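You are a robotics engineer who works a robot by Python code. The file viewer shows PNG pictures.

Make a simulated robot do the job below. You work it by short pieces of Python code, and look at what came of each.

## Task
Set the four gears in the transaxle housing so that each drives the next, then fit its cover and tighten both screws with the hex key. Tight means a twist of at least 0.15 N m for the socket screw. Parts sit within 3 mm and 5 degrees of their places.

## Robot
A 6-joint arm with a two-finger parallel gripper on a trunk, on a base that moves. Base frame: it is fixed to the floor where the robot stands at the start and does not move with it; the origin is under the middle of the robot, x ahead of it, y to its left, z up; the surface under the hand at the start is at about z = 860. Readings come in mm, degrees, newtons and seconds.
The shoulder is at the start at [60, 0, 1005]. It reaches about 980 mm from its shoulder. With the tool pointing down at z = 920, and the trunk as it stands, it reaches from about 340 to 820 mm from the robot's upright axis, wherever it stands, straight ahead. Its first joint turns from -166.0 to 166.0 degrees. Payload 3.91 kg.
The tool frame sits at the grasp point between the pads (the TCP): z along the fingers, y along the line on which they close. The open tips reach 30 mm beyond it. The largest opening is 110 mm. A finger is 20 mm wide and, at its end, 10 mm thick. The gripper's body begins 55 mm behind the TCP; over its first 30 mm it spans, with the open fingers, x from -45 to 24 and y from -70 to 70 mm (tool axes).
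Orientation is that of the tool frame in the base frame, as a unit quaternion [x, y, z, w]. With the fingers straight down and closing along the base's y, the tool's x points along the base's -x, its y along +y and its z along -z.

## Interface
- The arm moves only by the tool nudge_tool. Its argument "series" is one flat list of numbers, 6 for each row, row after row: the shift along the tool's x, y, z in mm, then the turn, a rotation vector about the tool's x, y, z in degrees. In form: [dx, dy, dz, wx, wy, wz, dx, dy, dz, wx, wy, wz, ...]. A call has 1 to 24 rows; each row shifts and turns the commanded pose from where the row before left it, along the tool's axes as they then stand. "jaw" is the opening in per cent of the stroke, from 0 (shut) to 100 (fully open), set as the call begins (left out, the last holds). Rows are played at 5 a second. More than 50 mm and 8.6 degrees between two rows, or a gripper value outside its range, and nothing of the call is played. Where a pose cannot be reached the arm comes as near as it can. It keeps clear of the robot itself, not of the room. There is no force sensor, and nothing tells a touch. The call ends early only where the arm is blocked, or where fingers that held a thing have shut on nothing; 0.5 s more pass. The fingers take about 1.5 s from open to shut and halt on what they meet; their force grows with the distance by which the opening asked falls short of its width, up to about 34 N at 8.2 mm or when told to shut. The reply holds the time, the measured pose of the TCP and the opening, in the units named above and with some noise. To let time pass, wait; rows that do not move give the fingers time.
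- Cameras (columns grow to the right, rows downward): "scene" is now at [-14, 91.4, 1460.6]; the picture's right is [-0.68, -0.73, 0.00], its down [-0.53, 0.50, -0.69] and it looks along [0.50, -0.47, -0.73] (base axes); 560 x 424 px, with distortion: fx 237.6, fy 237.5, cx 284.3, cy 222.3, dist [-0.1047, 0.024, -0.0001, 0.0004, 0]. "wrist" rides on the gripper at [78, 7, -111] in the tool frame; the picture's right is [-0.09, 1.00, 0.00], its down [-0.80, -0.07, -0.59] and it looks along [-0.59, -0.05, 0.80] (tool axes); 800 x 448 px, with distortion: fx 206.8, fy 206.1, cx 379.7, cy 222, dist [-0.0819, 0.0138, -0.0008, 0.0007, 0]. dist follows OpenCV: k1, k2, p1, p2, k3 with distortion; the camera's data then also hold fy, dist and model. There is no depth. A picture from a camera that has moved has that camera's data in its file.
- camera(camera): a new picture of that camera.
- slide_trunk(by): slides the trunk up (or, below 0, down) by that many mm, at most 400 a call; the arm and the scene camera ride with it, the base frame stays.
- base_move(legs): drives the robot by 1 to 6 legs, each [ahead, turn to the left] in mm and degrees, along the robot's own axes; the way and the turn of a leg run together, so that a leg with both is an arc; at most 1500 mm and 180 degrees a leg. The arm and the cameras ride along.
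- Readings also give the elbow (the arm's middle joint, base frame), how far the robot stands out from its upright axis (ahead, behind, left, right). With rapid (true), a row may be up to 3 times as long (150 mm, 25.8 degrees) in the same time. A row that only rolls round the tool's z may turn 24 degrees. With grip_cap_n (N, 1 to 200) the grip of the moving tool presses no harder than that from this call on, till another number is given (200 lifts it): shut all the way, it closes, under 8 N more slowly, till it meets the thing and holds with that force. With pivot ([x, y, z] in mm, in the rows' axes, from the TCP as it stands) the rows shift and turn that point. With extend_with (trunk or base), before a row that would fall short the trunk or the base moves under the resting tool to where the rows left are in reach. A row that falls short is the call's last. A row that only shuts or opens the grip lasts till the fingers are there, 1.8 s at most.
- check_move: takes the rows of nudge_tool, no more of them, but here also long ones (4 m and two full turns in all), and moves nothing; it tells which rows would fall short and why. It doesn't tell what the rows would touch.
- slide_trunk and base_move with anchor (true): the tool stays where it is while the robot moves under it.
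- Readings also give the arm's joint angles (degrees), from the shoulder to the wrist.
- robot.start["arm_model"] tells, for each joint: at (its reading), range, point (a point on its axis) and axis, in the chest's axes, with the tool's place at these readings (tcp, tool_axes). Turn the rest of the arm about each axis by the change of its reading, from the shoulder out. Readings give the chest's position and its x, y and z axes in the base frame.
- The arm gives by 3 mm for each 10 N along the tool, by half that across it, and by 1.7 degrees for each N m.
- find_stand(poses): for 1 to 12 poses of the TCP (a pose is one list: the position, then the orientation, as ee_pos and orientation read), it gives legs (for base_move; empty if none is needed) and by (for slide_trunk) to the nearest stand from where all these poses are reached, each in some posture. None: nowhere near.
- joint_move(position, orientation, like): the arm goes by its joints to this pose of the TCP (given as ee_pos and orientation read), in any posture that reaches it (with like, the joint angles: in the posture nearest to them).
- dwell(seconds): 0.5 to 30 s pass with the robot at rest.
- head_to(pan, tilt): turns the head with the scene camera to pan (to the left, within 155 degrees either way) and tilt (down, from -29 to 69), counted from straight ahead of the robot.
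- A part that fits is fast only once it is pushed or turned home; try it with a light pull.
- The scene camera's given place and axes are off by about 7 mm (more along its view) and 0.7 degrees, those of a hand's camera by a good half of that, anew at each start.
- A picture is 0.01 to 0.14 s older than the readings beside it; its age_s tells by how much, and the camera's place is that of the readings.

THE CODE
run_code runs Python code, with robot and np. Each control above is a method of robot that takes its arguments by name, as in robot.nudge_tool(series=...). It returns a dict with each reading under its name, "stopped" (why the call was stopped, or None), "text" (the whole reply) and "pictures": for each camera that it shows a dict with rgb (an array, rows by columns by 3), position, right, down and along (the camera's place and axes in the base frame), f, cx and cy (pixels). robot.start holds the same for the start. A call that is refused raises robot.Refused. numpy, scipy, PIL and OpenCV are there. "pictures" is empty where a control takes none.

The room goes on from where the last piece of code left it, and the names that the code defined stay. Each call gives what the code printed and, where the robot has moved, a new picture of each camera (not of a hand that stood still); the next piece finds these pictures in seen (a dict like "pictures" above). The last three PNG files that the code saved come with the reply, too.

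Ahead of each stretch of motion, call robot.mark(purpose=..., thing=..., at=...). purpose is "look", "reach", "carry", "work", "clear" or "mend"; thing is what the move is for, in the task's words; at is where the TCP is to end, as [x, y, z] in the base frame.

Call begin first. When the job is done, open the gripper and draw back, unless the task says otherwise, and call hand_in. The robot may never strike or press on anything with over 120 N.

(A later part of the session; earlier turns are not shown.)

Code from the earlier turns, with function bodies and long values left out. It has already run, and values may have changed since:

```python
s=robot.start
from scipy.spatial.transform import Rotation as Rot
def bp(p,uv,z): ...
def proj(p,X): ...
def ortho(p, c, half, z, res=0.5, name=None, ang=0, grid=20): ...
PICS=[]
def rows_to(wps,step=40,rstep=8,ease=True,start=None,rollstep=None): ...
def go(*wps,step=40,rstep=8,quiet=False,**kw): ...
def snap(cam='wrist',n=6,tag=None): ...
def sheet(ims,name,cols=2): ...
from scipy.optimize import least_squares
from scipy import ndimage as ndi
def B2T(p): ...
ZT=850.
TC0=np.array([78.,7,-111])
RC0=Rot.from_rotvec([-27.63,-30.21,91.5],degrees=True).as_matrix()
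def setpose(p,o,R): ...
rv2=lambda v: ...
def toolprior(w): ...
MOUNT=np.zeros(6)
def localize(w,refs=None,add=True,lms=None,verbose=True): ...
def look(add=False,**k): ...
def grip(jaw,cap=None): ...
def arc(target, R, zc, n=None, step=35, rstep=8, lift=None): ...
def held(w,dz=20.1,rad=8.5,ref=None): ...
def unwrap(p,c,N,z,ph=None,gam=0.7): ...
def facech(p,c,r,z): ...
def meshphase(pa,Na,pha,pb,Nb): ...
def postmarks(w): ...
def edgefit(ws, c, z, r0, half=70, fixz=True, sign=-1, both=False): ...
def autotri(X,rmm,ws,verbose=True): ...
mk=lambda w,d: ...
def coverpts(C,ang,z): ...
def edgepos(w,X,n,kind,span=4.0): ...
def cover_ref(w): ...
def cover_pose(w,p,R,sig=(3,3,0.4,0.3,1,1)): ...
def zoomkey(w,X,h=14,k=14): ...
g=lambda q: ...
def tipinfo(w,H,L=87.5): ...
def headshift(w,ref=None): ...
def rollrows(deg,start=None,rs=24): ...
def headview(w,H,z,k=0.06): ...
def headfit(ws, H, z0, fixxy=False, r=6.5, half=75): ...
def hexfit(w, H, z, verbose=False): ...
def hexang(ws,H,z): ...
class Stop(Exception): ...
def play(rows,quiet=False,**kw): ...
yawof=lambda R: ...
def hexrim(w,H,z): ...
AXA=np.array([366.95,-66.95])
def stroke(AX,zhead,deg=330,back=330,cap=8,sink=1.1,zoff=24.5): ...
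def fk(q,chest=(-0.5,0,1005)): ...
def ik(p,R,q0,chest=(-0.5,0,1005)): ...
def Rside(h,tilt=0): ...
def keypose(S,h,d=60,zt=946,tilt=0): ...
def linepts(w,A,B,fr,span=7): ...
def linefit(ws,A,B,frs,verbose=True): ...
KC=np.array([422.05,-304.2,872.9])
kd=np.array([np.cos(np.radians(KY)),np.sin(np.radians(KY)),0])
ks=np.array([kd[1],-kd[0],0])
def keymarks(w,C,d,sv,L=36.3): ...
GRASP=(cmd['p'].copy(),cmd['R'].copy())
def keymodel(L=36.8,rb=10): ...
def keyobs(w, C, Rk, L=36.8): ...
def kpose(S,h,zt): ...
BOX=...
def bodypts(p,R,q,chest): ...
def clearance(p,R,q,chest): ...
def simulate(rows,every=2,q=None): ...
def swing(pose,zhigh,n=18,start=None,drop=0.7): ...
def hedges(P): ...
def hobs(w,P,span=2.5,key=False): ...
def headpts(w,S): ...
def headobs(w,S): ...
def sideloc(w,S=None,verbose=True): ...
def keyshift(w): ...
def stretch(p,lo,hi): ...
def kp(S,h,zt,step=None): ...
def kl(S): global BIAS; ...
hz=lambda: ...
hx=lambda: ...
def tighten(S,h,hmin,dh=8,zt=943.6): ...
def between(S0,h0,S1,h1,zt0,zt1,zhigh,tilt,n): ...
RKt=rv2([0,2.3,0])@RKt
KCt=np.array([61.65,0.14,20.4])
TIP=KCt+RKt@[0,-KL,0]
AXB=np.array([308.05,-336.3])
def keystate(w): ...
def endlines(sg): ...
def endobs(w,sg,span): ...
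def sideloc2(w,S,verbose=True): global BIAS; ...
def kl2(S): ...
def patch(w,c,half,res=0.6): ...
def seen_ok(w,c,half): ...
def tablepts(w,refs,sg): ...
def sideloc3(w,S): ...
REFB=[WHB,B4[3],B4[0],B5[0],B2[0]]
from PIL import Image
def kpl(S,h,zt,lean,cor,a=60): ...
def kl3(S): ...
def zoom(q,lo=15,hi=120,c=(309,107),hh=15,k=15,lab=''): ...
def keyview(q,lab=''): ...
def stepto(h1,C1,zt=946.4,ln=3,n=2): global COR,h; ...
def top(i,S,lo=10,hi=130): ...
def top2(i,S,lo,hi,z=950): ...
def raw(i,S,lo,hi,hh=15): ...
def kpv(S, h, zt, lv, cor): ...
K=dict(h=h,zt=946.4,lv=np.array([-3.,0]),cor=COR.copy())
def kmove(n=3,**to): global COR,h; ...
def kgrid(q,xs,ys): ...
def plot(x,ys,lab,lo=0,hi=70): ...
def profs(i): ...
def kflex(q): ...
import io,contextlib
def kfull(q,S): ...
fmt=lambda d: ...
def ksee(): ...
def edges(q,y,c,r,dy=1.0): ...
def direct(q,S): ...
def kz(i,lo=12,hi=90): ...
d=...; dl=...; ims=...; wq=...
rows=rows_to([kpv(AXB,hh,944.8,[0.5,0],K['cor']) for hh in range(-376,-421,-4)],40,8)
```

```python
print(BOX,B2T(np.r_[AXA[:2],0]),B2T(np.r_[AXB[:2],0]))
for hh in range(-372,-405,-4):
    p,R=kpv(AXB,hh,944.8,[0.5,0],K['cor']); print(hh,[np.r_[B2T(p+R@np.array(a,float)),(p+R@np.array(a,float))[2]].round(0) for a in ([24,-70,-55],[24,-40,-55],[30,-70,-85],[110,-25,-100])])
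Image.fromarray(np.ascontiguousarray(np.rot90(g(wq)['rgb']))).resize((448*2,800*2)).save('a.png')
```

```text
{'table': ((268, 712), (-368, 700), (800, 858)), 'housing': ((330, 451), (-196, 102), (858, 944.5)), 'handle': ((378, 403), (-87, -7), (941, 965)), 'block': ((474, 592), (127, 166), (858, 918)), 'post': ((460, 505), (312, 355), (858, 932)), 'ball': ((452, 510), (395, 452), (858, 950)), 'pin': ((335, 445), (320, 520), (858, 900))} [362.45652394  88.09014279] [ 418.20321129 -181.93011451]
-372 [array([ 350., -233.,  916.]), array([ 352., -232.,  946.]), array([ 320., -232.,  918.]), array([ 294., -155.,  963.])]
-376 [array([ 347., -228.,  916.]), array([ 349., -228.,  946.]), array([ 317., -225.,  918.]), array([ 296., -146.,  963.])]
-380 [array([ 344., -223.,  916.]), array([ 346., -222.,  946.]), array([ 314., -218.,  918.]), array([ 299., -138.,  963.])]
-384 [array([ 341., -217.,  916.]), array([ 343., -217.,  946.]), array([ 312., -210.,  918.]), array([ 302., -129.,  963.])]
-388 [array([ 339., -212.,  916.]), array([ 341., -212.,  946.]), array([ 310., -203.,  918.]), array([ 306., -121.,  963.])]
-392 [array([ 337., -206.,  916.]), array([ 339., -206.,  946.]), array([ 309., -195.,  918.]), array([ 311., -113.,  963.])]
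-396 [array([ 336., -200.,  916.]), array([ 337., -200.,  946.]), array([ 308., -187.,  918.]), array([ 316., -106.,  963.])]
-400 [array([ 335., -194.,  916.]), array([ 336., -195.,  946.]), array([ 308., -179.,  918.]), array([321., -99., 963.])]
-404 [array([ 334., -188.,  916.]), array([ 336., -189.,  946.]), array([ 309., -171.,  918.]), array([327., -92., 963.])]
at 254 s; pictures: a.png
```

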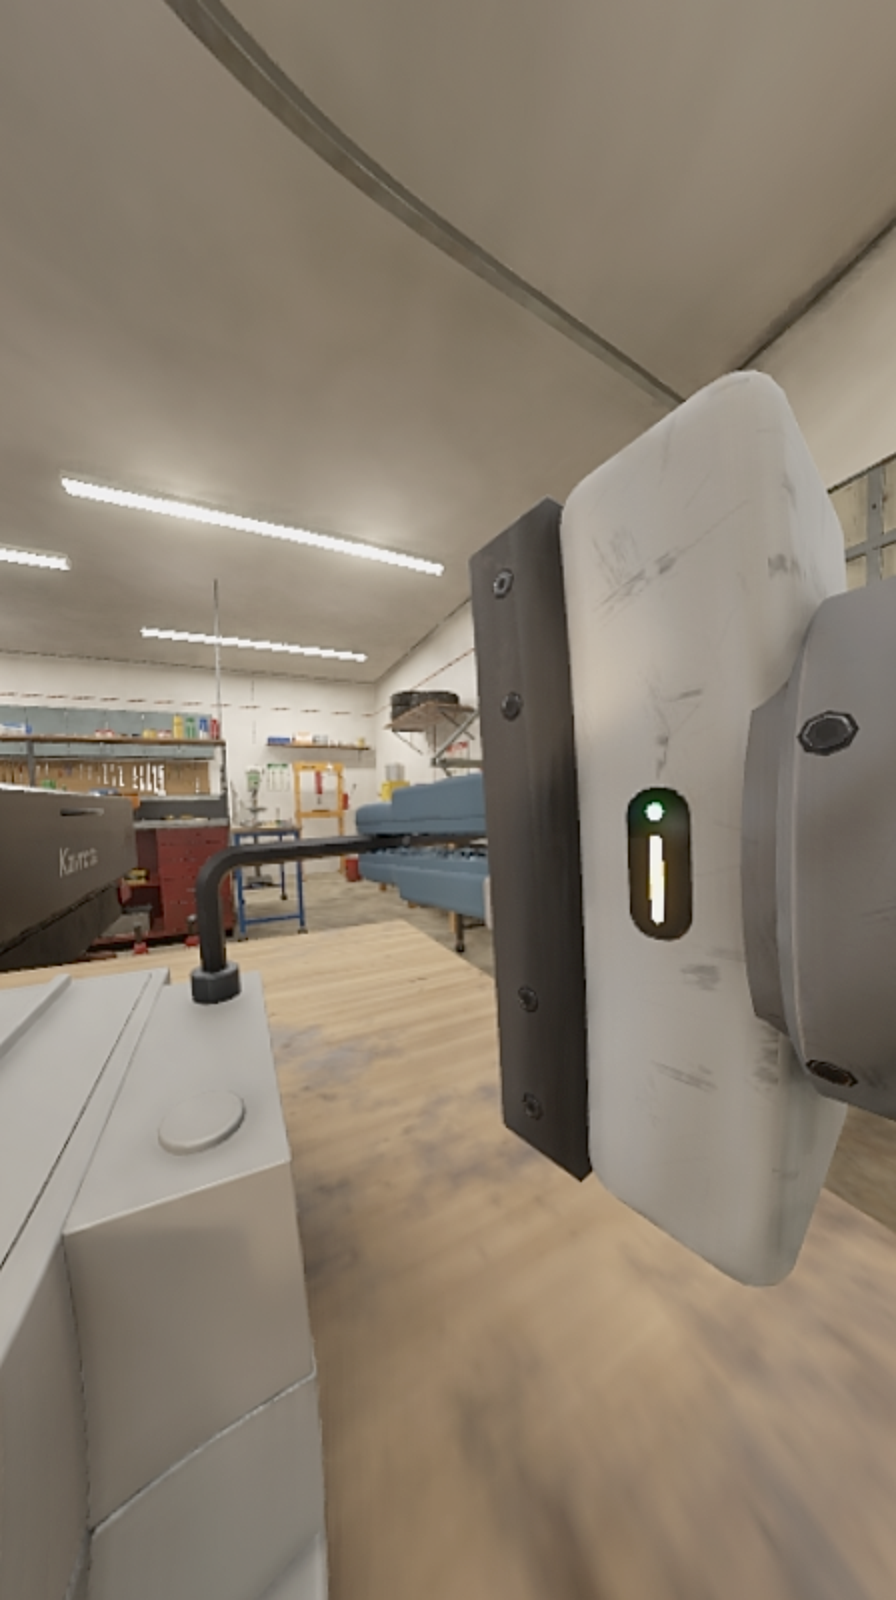

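```python
D0=np.array([-2.2,0.6,-1.8])
def loc4(w,S):
    global D0
    if 'pos0' not in w:
        with contextlib.redirect_stdout(io.StringIO()): sideloc(w,S,False)
    p,R=toolprior(w); tc=TC0+MOUNT[:3]; Rc=rv2(MOUNT[3:])@RC0; d=np.r_[D0,0,0,0]
    def put(d):
        Rt=rv2(d[3:])@R; pt=p+d[:3]; setpose(w,pt+Rt@tc,Rt@Rc); w['tp'],w['tR']=pt,Rt
    rob=lambda e:np.sign(e)*np.sqrt(2*np.log1p(e*e/2))
    for it in range(2):
        put(d); TX,TU=tablepts(w,REFB,-1); XX,UU,NN=headobs(w,S)
        def f(d):
            put(d); return np.r_[3*rob(((proj(w,XX)-UU)*NN).sum(1)/0.3),rob((bp(w,TU,ZT)-TX)[:,:2].ravel()/0.35) if len(TX) else [],(d[:3]-D0)/3,d[3:]/0.04]
        d=least_squares(f,d).x
    put(d); w['er']=Rot.from_matrix(w['tR']@w['cR'].T).as_rotvec(degrees=True)
    b=np.arange(-48,-37,0.05); v=ndi.gaussian_filter1d(kgrid(w,np.arange(-2.5,2.6,0.2),b).mean((1,2)),3); gr=(-np.gradient(v)).clip(0)**4; bot=b@gr/gr.sum()
    rise,dx,end=kflex(w); tip=w['tp']+w['tR']@(TIP+[0,rise+0.25,0]); q=tip-np.r_[S[:2],0]; hc,hw=edges(w,bot+5,0.2,6.4,2.0)
    return dict(h=np.degrees(np.arctan2(w['tR'][1,2],w['tR'][0,2]))+2,left=q[:2]@w['tR'][:2,0],far=q[:2]@w['tR'][:2,2],z=tip[2],rise=rise,bot=bot,hc=hc,hw=hw,lag=w['er'][2],roll=w['er']@w['cR'][:,0],give=(w['tp']-w['cp'])@w['cR'][:,2],giveL=(w['tp']-w['cp'])@w['cR'][:,0],rawgive=(w['pos0']-w['R0']@RC0.T@TC0-w['cp'])@w['cR'][:,2],n=len(TX)),d[:3]
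for i in range(160,170):
    d,dd=loc4(PICS[i],AXB); print(i,fmt(d),dd.round(2))
```

```text
160 h 50.09 left -0.18 far 0.15 z 949.71 rise 1.08 bot -45.85 hc 0.23 hw 13.04 lag 0.33 roll -0.19 give -3.88 giveL 0.55 rawgive -1.20 n 46.00 [-1.43 -2.13 -2.19]
161 h 42.87 left -0.25 far 0.09 z 949.78 rise 1.08 bot -45.79 hc 0.23 hw 13.02 lag 0.11 roll -0.26 give -4.07 giveL 1.31 rawgive -2.54 n 49.00 [-1.46 -1.18 -0.58]
162 h 35.93 left 1.49 far 1.90 z 948.86 rise 1.15 bot -45.27 hc 1.06 hw 13.14 lag 0.16 roll -0.13 give -2.18 giveL 3.89 rawgive -2.55 n 37.00 [-1.21  1.85 -1.46]
163 h 29.10 left -1.19 far 0.23 z 949.53 rise 1.75 bot -44.90 hc 1.27 hw 12.95 lag 0.33 roll -0.21 give -3.94 giveL 0.57 rawgive -1.89 n 42.00 [-2.24 -0.61 -0.76]
164 h 21.79 left -1.14 far 1.07 z 949.66 rise 1.82 bot -45.28 hc 1.06 hw 13.25 lag 0.03 roll -0.18 give -3.38 giveL 0.54 rawgive -2.25 n 37.00 [-1.73 -0.45 -2.1 ]
165 h 15.03 left -0.86 far 0.53 z 949.49 rise 1.28 bot -45.44 hc 0.84 hw 13.06 lag 0.26 roll -0.37 give -2.88 giveL 0.46 rawgive -1.82 n 41.00 [-2.11 -0.07 -2.5 ]
166 h 8.11 left -0.89 far -0.48 z 949.17 rise 1.01 bot -45.01 hc 0.89 hw 13.02 lag 0.35 roll -0.18 give -3.02 giveL 0.52 rawgive -1.60 n 39.00 [-1.74 -0.17 -1.23]
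167 h 0.59 left -1.08 far 0.12 z 949.01 rise 1.35 bot -44.68 hc 1.01 hw 13.04 lag -0.17 roll -0.37 give -3.40 giveL 0.34 rawgive -1.84 n 44.00 [-1.56  0.36 -1.68]
168 h -5.79 left -1.12 far -1.03 z 948.44 rise 0.94 bot -43.93 hc 1.27 hw 12.83 lag 0.45 roll -0.43 give -3.69 giveL -0.21 rawgive -1.11 n 46.00 [-2.09  1.   -1.38]
169 h -12.15 left -0.40 far 0.67 z 944.84 rise -0.20 bot -42.22 hc 0.34 hw 13.09 lag 0.12 roll 0.12 give -2.49 giveL 0.41 rawgive -1.32 n 41.00 [-1.61  0.62 -1.53]
at 254 s; pictures: none, as the robot has not moved
```

```python
D0=np.array([-1.7,0.6,-1.5])
robot.mark(purpose='work',thing='second screw',at=[float(x) for x in kpv(AXB,-394,945,[0.5,0],K['cor'])[0]])
ims=[]
for h1,dc in ((-380,[-0.4,0.1,0]),(-385,[0,0,0]),(-389,[0,0,0])):
    kmove(2,h=h1,zt=945.0,lv=[0.5,0],cor=K['cor']+dc); wq=snap(); d,dd=loc4(wq,AXB); print('   ',fmt(d),dd.round(2)); ims.append(keyview(wq,h1))
    if d['give']>-1.2 or d['far']>2.0 or d['rawgive']>0.6 or d['z']>946.3: break
sheet(ims,'c.png',3)
```

```text
t 254.6 cmd [ 268.7 -387.1  984. ] err [ 0.3 -0.5  0.2] rot [ 0.02 -0.43  0.18] open 5.7 q [86.5, 56.5, 0.0, 135.9, 115.4, 92.7, -101.6] 
    h -19.96 left -0.41 far 1.74 z 944.82 rise 0.07 bot -42.38 hc 0.21 hw 13.28 lag 0.27 roll -0.34 give -1.26 giveL 0.07 rawgive 0.83 n 29.00 [-1.49  1.68 -1.87]
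at 255 s; pictures: scene, wrist, c.png
```

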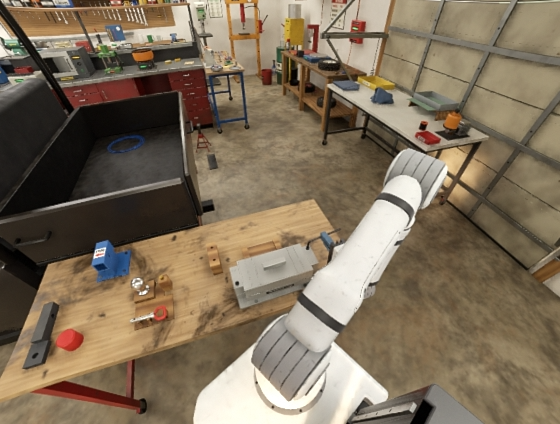

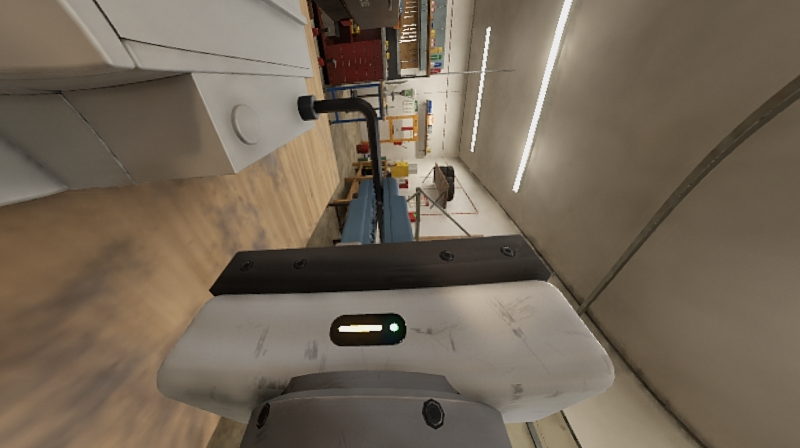

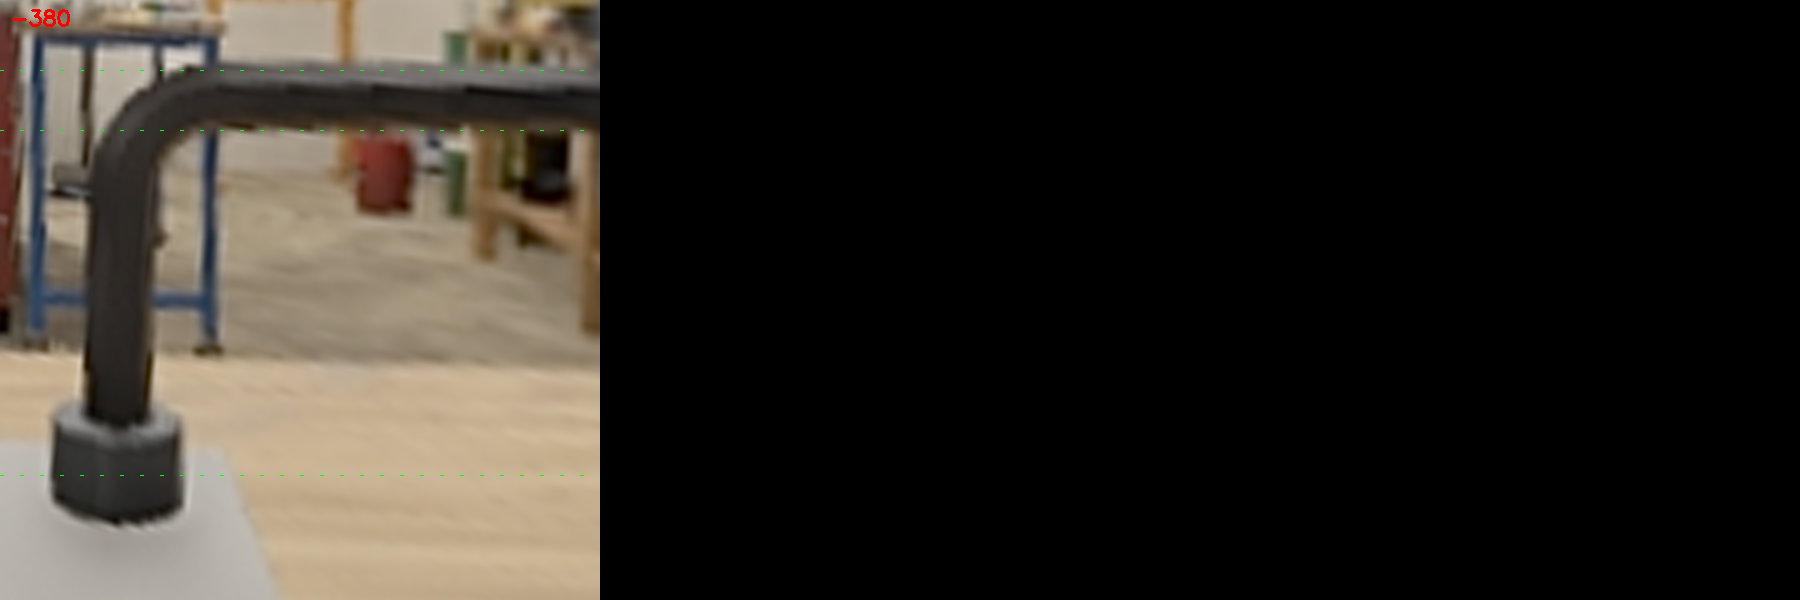

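```python
kmove(2,h=-384); wq=snap(); d,dd=loc4(wq,AXB); print('   ',fmt(d),dd.round(2)); ims.append(keyview(wq,-384))
sheet(ims,'c.png',2)
```

```text
t 255.3 cmd [ 265.3 -384.2  984. ] err [ 1.2 -0.9  0.2] rot [-0.12 -0.51  0.21] open 5.7 q [85.7, 56.9, 0.0, 138.1, 120.0, 95.0, -103.5] 
    h -24.02 left -0.22 far 2.78 z 944.88 rise -0.00 bot -42.86 hc -0.05 hw 13.18 lag 0.22 roll -0.48 give -0.42 giveL 0.21 rawgive 0.17 n 21.00 [-0.75  1.51 -1.87]
at 255 s; pictures: scene, wrist, c.png
```

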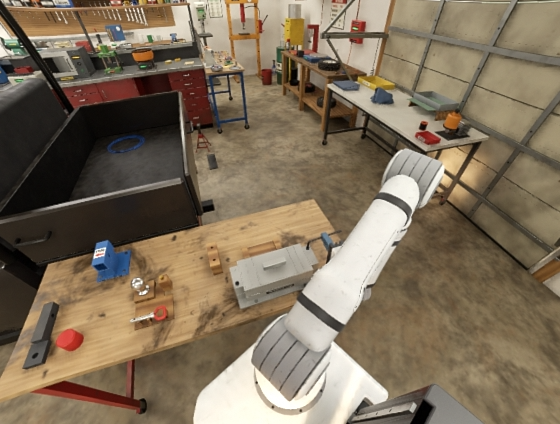

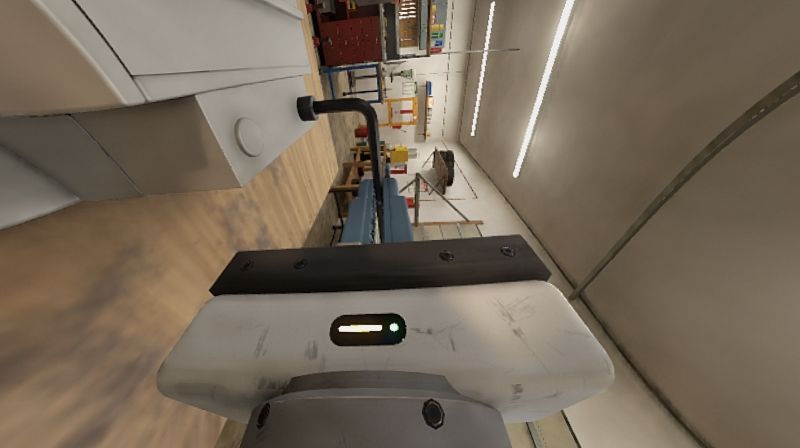

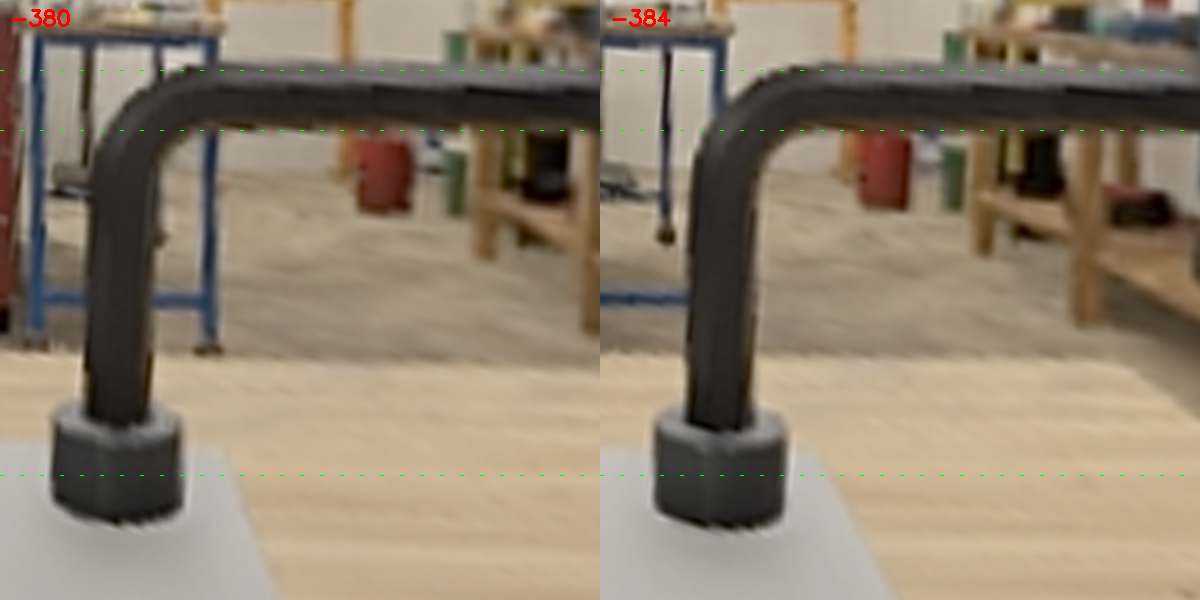

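```python
kmove(2,h=-387); wq=snap(); d,dd=loc4(wq,AXB); print('   ',fmt(d),dd.round(2)); ims.append(keyview(wq,-387))
ps=[robot.camera(camera='wrist')['pictures']['wrist']['position'] for i in range(6)]; print(np.array(ps))
sheet(ims,'c.png',3)
```

```text
t 256.0 cmd [ 262.9 -381.8  984. ] err [ 2.6 -0.4 -0.2] rot [-0.29 -0.35  0.15] open 5.7 q [85.0, 57.2, 0.0, 139.8, 123.5, 96.9, -104.7] 
    h -27.05 left -0.16 far 3.17 z 944.85 rise -0.07 bot -43.15 hc -0.12 hw 13.18 lag 0.19 roll -0.48 give -0.08 giveL 0.31 rawgive 2.21 n 14.00 [-2.03  1.49 -1.51]
[[ 205.6 -261.8  995.7]
 [ 205.6 -261.8  995.7]
 [ 205.6 -261.8  995.7]
 [ 205.6 -261.8  995.7]
 [ 205.6 -261.8  995.7]
 [ 205.6 -261.8  995.7]]
at 256 s; pictures: scene, wrist, c.png
```

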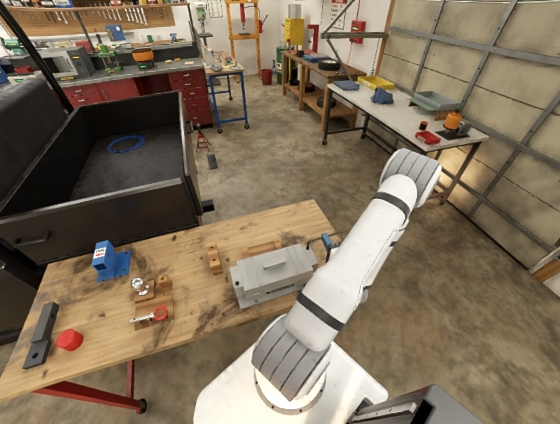

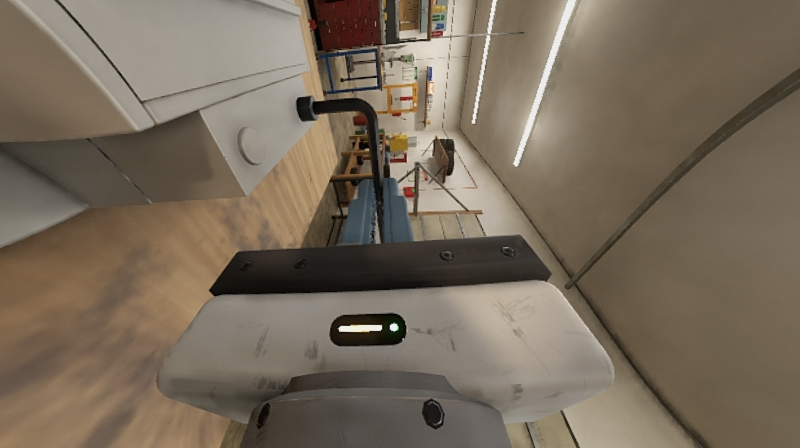

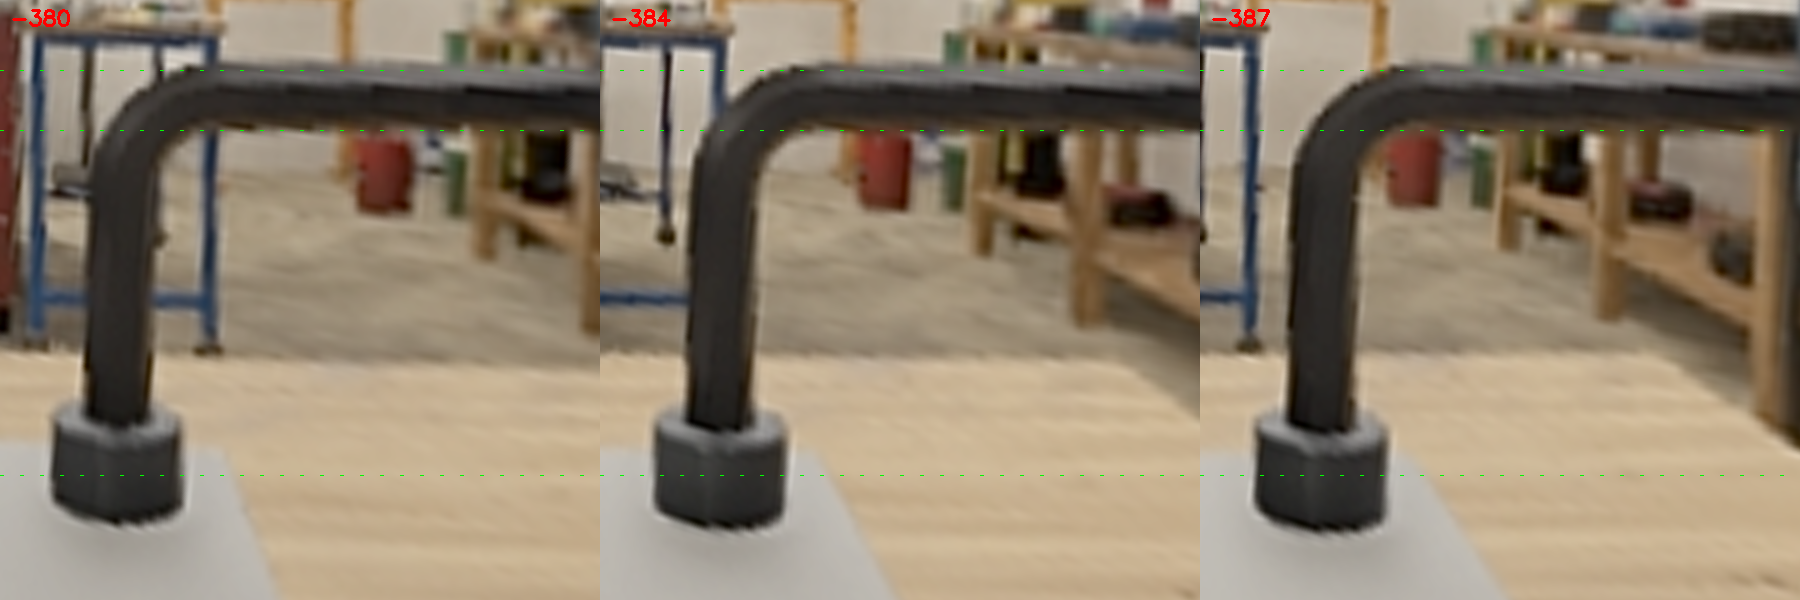

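```python
def jdev(q):
    l=q['log']; ch=np.array(l['chest']); p,R=toolprior(q)
    qc,_,_=ik(l['cp'],l['cR'],l['q'],ch); qm,_,_=ik(p,R,l['q'],ch); qv,_,_=ik(q['tp'],q['tR'],l['q'],ch)
    k=[0,1,3,4,5,6]; return qc[k].round(1),(np.array(l['q'])-qc)[k].round(2),(qm-qc)[k].round(2),(qv-qc)[k].round(2)
np.set_printoptions(linewidth=220,suppress=True)
for i in list(range(114,124))+[145,146]+list(range(163,173)): print(i,*jdev(PICS[i]))
for i in (120,172):
    q=PICS[i]; l=q['log']; ch=np.array(l['chest']); q0=np.array(l['q']); p0,R0_,_=fk(q0,ch); o=[]
    for j in [0,1,3,4,5,6]:
        q1=q0.copy(); q1[j]+=0.1; p1,R1,_=fk(q1,ch); o.append([((p1+R1[:,2]*22)-(p0+R0_[:,2]*22))@R0_[:,2]/np.radians(.1)/1000,Rot.from_matrix(R1@R0_.T).as_rotvec(degrees=True)[2]/.1])
    print(np.array(o).T.round(2))
```

```text
114 [-29.4  54.8 132.2 -48.2  82.3 -84.7] [-0.02 -0.04  0.29 -0.29 -0.26  0.39] [-0.12 -0.2   0.25 -0.18 -0.18  0.21] [-0.25  0.08 -0.24 -0.02 -0.04  0.05]
115 [-29.4  55.4 131.9 -48.2  82.1 -84.5] [ 0.09  0.08  0.11  0.02 -0.18  0.39] [-0.15 -0.   -0.03  0.21  0.05  0.25] [-0.2   0.24 -0.48  0.28  0.19  0.1 ]
116 [-29.4  56.1 131.6 -48.3  81.8 -84.2] [-0.   -0.13  0.23  0.06 -0.02  0.51] [ 0.16 -0.18  0.12 -0.1   0.04  0.33] [-0.21 -0.03 -0.34  0.31  0.22  0.06]
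117 [-26.8  56.1 127.2 -42.5  84.6 -87.7] [-0.04 -0.11  0.22 -0.   -0.15  0.42] [-0.05 -0.27  0.22  0.07 -0.1   0.31] [-0.19 -0.02 -0.33  0.22  0.12  0.09]
118 [-24.   56.4 122.9 -37.1  87.5 -90.4] [-0.14  0.06  0.44 -0.39 -0.04  0.57] [-0.2  -0.13  0.46 -0.35  0.05  0.49] [-0.32  0.26 -0.13 -0.23  0.23  0.37]
119 [-22.5  56.8 120.6 -34.6  89.1 -91.4] [-0.05 -0.02  0.47 -0.11  0.12  0.49] [ 0.15 -0.11  0.43 -0.33  0.2   0.35] [-0.04  0.33 -0.23 -0.11  0.41  0.29]
120 [-21.5  57.  119.4 -33.   90.  -91.9] [ 0.03 -0.19  0.63 -0.19 -0.23  0.53] [ 0.06 -0.24  0.53 -0.3  -0.06  0.4 ] [-0.02  0.16 -0.04 -0.17  0.09  0.38]
121 [-23.7  56.1 122.9 -36.4  87.8 -90.5] [ 0.35 -0.24  0.22 -0.18 -0.17  0.13] [ 0.21 -0.09  0.2  -0.09 -0.34  0.22] [ 0.1   0.19 -0.28  0.04 -0.17  0.11]
122 [-23.6  54.8 123.5 -36.4  88.4 -91. ] [ 0.34 -0.18  0.1  -0.09 -0.16  0.17] [ 0.16  0.07  0.16  0.02 -0.33  0.33] [ 0.12  0.32 -0.49  0.09  0.01  0.13]
123 [ 72.3  64.   88.1  53.1 104.3 -68.1] [ 0.03 -0.04 -0.44 -0.05  0.29  0.21] [ 0.05  0.05 -0.39 -0.15  0.19  0.1 ] [ 0.26  0.31 -0.74 -0.32  0.3   0.16]
145 [ 87.   59.5 121.9  94.   94.2 -95.2] [-0.12 -0.03 -0.2  -0.05  0.34  0.63] [-0.07  0.15 -0.2  -0.1   0.4   0.5 ] [ 0.28  0.44 -0.32 -0.5   0.41  0.26]
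146 [ 87.4  59.6 122.   93.7  94.2 -95.4] [-0.07  0.11 -0.33 -0.09  0.44  0.62] [ 0.03  0.19 -0.4  -0.2   0.51  0.64] [ 0.33  0.55 -0.5  -0.55  0.53  0.32]
163 [ 80.9  59.6 105.1  72.2  91.7 -76.6] [-0.    0.14 -0.37 -0.31  0.37  1.13] [ 0.15  0.16 -0.35 -0.42  0.39  1.  ] [ 0.41  0.27 -0.47 -0.7   0.45  0.97]
164 [ 82.7  58.4 109.7  77.3  89.6 -79.6] [-0.05  0.02 -0.16  0.02  0.16  0.79] [ 0.2  -0.15  0.05 -0.19  0.28  0.69] [ 0.41  0.14 -0.14 -0.43  0.28  0.55]
165 [ 84.3  57.4 114.3  82.6  88.1 -83. ] [-0.08  0.14 -0.28 -0.14  0.43  0.87] [ 0.09 -0.1  -0.14 -0.35  0.49  0.92] [ 0.36  0.23 -0.27 -0.6   0.46  0.73]
166 [ 85.6  56.5 118.9  88.4  87.1 -86.6] [-0.02 -0.01 -0.27 -0.32  0.26  0.85] [ 0.17 -0.08 -0.11 -0.56  0.23  0.78] [ 0.41  0.1  -0.19 -0.78  0.24  0.66]
167 [ 86.5  55.9 123.4  94.7  87.  -90.6] [ 0.09  0.18 -0.1   0.07  0.43  0.69] [ 0.27  0.04  0.1  -0.09  0.42  0.59] [ 0.5   0.27  0.04 -0.34  0.4   0.4 ]
168 [ 87.1  55.6 127.9 101.3  87.7 -94.7] [ 0.2   0.14 -0.42 -0.63  0.29  0.99] [ 0.32  0.14 -0.4  -0.79  0.32  0.98] [ 0.64  0.36 -0.36 -1.14  0.36  0.6 ]
169 [ 87.1  55.7 131.7 107.4  89.2 -98.3] [-0.12  0.02 -0.18  0.01 -0.11  0.2 ] [ 0.15 -0.1   0.04 -0.26 -0.19  0.11] [ 0.41  0.16  0.03 -0.51 -0.13 -0.18]
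170 [  86.7   56.3  136.3  115.6   92.5 -101.9] [-0.17  0.24 -0.43 -0.22  0.25  0.32] [ 0.05  0.11 -0.37 -0.38  0.15  0.39] [ 0.31  0.47 -0.27 -0.64  0.31 -0.13]
171 [  86.    56.7  138.6  120.    94.7 -103.7] [-0.35  0.25 -0.47  0.    0.34  0.23] [ 0.04  0.17 -0.37 -0.37  0.31  0.24] [ 0.15  0.54 -0.3  -0.49  0.5  -0.22]
172 [  85.4   57.   140.2  123.4   96.6 -104.9] [-0.35  0.18 -0.43  0.07  0.3   0.21] [-0.31  0.17 -0.37  0.04  0.37  0.08] [ 0.08  0.51 -0.28 -0.4   0.52 -0.37]
[[ 0.23  0.17  0.31 -0.   -0.   -0.  ]
 [-1.    0.    0.   -1.   -0.03 -0.05]]
[[-0.24 -0.09 -0.21 -0.   -0.   -0.  ]
 [-1.    0.   -0.   -0.96 -0.24 -0.05]]
at 256 s; pictures: none, as the robot has not moved
```

```python
kmove(2,h=-391); wq=snap(); d,dd=loc4(wq,AXB); print('   ',fmt(d),dd.round(2)); ims.append(keyview(wq,-391)); print(*jdev(wq))
sheet(ims[-2:],'c.png',2)
```

```text
t 256.9 cmd [ 259.9 -378.5  984. ] err [ 2.2 -2.2  1.2] rot [-0.18 -0.36  0.23] open 5.7 q [83.7, 57.8, 0.0, 141.8, 128.3, 99.8, -105.7] 
    h -31.00 left -0.05 far 4.04 z 944.54 rise -0.41 bot -43.57 hc -0.35 hw 13.51 lag 0.24 roll -0.43 give 0.86 giveL 0.21 rawgive 1.61 n 13.00 [-0.73  1.66 -1.72]
[  84.1   57.7  142.3  128.2   99.5 -106.2] [-0.44  0.14 -0.51  0.1   0.25  0.46] [-0.15  0.1  -0.47 -0.15  0.18  0.32] [-0.03  0.47 -0.39 -0.33  0.41 -0.11]
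at 257 s; pictures: scene, wrist, c.png
```

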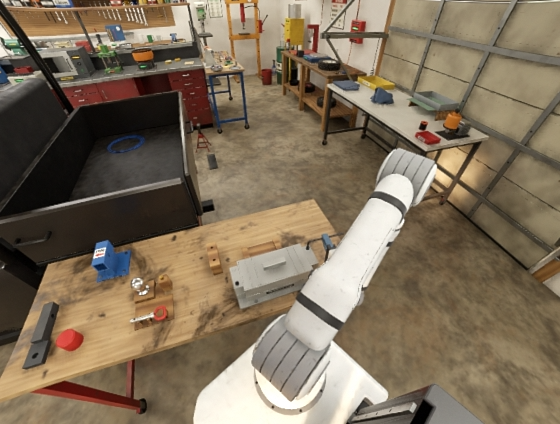

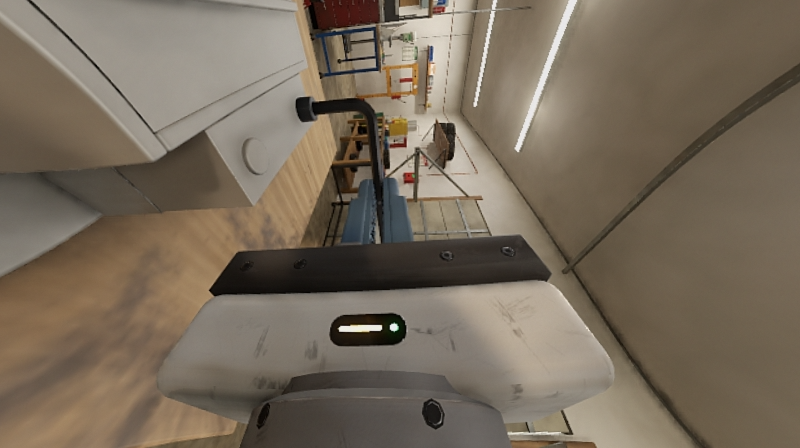

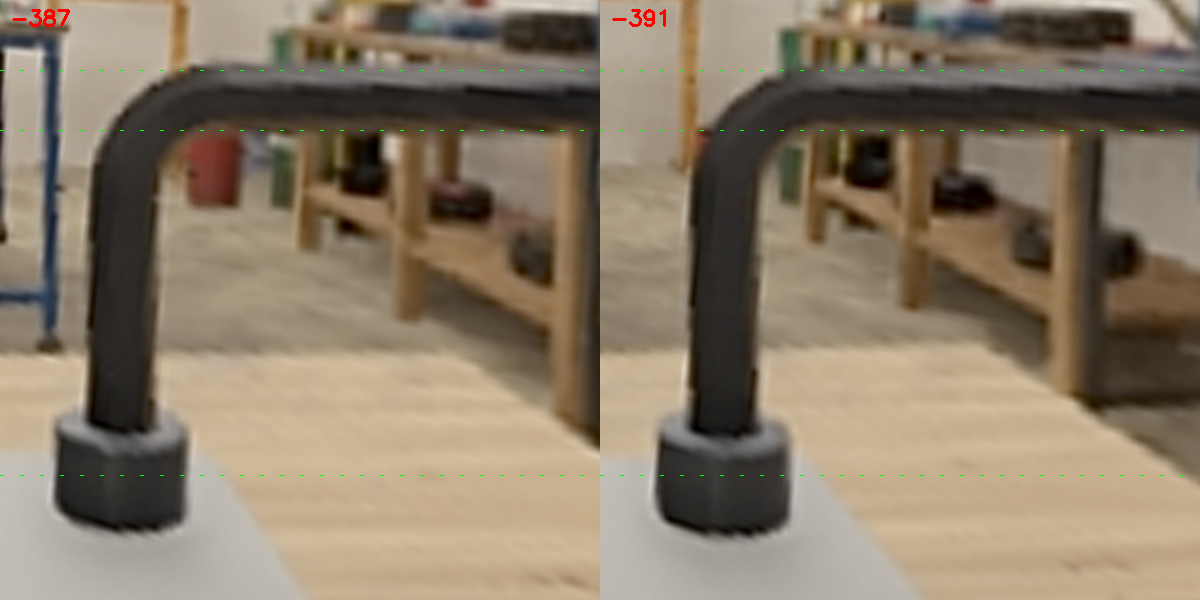

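```python
c=K['cor']+2.3*hz()
robot.mark(purpose='clear',thing='second screw',at=[float(x) for x in kpv(AXB,-387,958,[0.5,0],c)[0]])
go(kpv(AXB,-389,945.3,[0.5,0],(K['cor']+c)/2),kpv(AXB,-387,946,[0.5,0],c),kpv(AXB,-387,949,[0.5,0],c),kpv(AXB,-387,953,[0.5,0],c),kpv(AXB,-387,958,[0.5,0],c))
K.update(h=-387,zt=958,cor=c); COR=c; h=-387
wq=snap(); d,dd=loc4(wq,AXB); print('   ',fmt(d),dd.round(2)); print(*jdev(wq)); keyobs(wq,KCt,RKt)
sheet([keyview(wq)],'c.png',1)
```

```text
t 258.3 cmd [ 264.8 -383.1  997. ] err [ 0.2 -0.4 -0.7] rot [-0.25  0.06 -0.03] open 5.7 q [84.8, 55.0, 0.0, 140.9, 124.1, 96.1, -103.9] 
    h -27.23 left -0.21 far 3.26 z 955.48 rise -0.54 bot -39.99 hc 0.39 hw 15.69 lag 0.02 roll -0.10 give -2.11 giveL 0.57 rawgive -1.31 n 21.00 [-1.    1.79 -1.86]
[  84.9   54.6  141.1  124.    95.9 -103.6] [-0.13  0.4  -0.22  0.12  0.24 -0.33] [ 0.15  0.24 -0.13 -0.18  0.12 -0.33] [ 0.32  0.64 -0.02 -0.39  0.36 -0.79]
long mid [ 1.04  1.14 -2.5   1.04  1.26 -3.6   1.14  1.2  -3.24] w 4.64
short mid [ 4.9  -0.54 -0.46 -0.3   4.54 -0.28 -0.2  -0.32] w 6.88 end 38.68
at 258 s; pictures: scene, wrist, c.png
```

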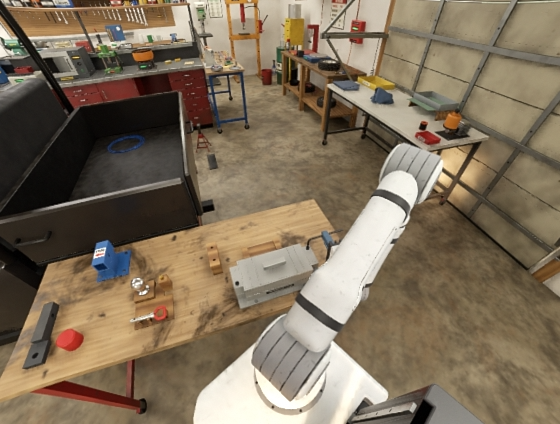

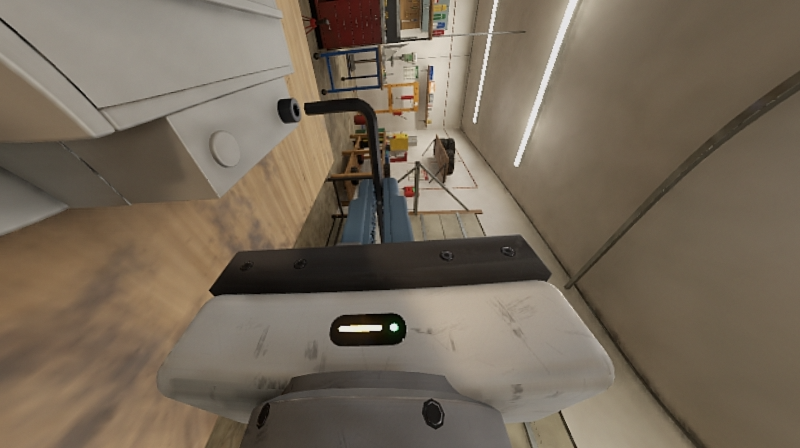

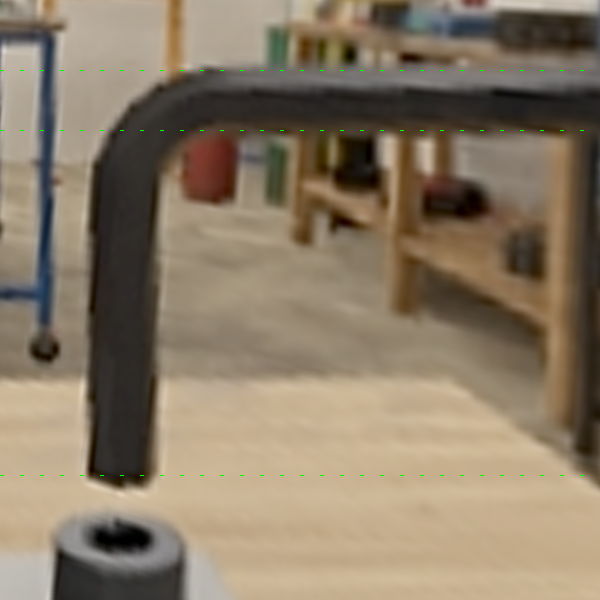

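```python
KCt0,RKt0,TIP0=KCt.copy(),RKt.copy(),TIP.copy()
Rp=rv2([0,2.7,0]); pv=np.array([0,0,22.8]); KCt=pv+Rp@(KCt-pv); RKt=Rp@RKt; TIP=pv+Rp@(TIP-pv); print(KCt,RKt,TIP)
sheet([g(PICS[i])['rgb'] for i in (100,101,102,104)],'a.png',2)
print(KC,kd,ks,GRASP,PICS[102]['tp']-PICS[102]['cp'],PICS[103]['tp']-PICS[103]['cp'],PICS[101]['tp']-PICS[101]['cp'],PICS[103]['log']['q'])
RB=np.c_[-kd,-ks,np.cross(kd,ks)]@RKt.T; PB=KC-RB@KCt
print(PB,PICS[103]['tp'],Rot.from_matrix(GRASP[1].T@RB).as_rotvec(degrees=True))
for a in ([24,70,-55],[24,-70,-55],[-45,70,-55],[-45,-70,-55],[10,14,30],[-10,14,30],[10,-14,30],[-10,-14,30]):
    X=PB+RB@a; X0=PICS[103]['tp']+GRASP[1]@a; print(a,B2T(X).round(0),X[2].round(1),B2T(X0).round(0),X0[2].round(1))
ortho(g(PICS[104]),KC[:2]+kd[:2]*60,110,870,res=0.25,name='b.png'); ortho(g(PICS[101]),KC[:2]+kd[:2]*60,110,872.9,res=0.25,name='c.png');
```

```text
[61.46850531  0.14       17.49855161] [[ 0.99633453 -0.0037407   0.08546061]
 [-0.00076435  0.99861424  0.05262147]
 [-0.08553902 -0.05249391  0.99495099]] [ 61.60541484 -36.40928112  19.41982869]
[ 422.05 -304.2   872.9 ] [0.42893513 0.90333529 0.        ] [ 0.90333529 -0.42893513  0.        ] (array([ 448.25034175, -247.52352201,  895.17122023]), array([[-0.42735786, -0.90284354,  0.04731602],
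       [-0.90408255,  0.42677218, -0.02236618],
       [ 0.        , -0.05233596, -0.99862953]])) [-0.5354782  -0.83363537  0.81560752] [-0.474535   -0.73178533  0.56440599] [-0.77004205 -0.1282317  -1.54558807] [32.7, 22.0, 0.0, 118.4, 0.6, 36.6, -97.7]
[ 446.76608673 -249.79641284  895.57070387] [ 447.77580675 -248.25530734  895.73562622] [ 0.02252579 -4.90177846  0.14286676]
[24, 70, -55] [436. -73.] 944.6 [437. -67.] 947.0
[24, -70, -55] [576. -77.] 951.9 [577. -70.] 954.3
[-45, 70, -55] [438.  -5.] 950.5 [438.   2.] 947.0
[-45, -70, -55] [578.  -8.] 957.8 [578.  -1.] 954.3
[10, 14, 30] [497. -54.] 864.1 [497. -54.] 865.0
[-10, 14, 30] [498. -34.] 865.8 [498. -34.] 865.0
[10, -14, 30] [525. -54.] 865.6 [525. -55.] 866.5
[-10, -14, 30] [526. -34.] 867.3 [526. -35.] 866.5
at 258 s; pictures: a.png, b.png, c.png
```

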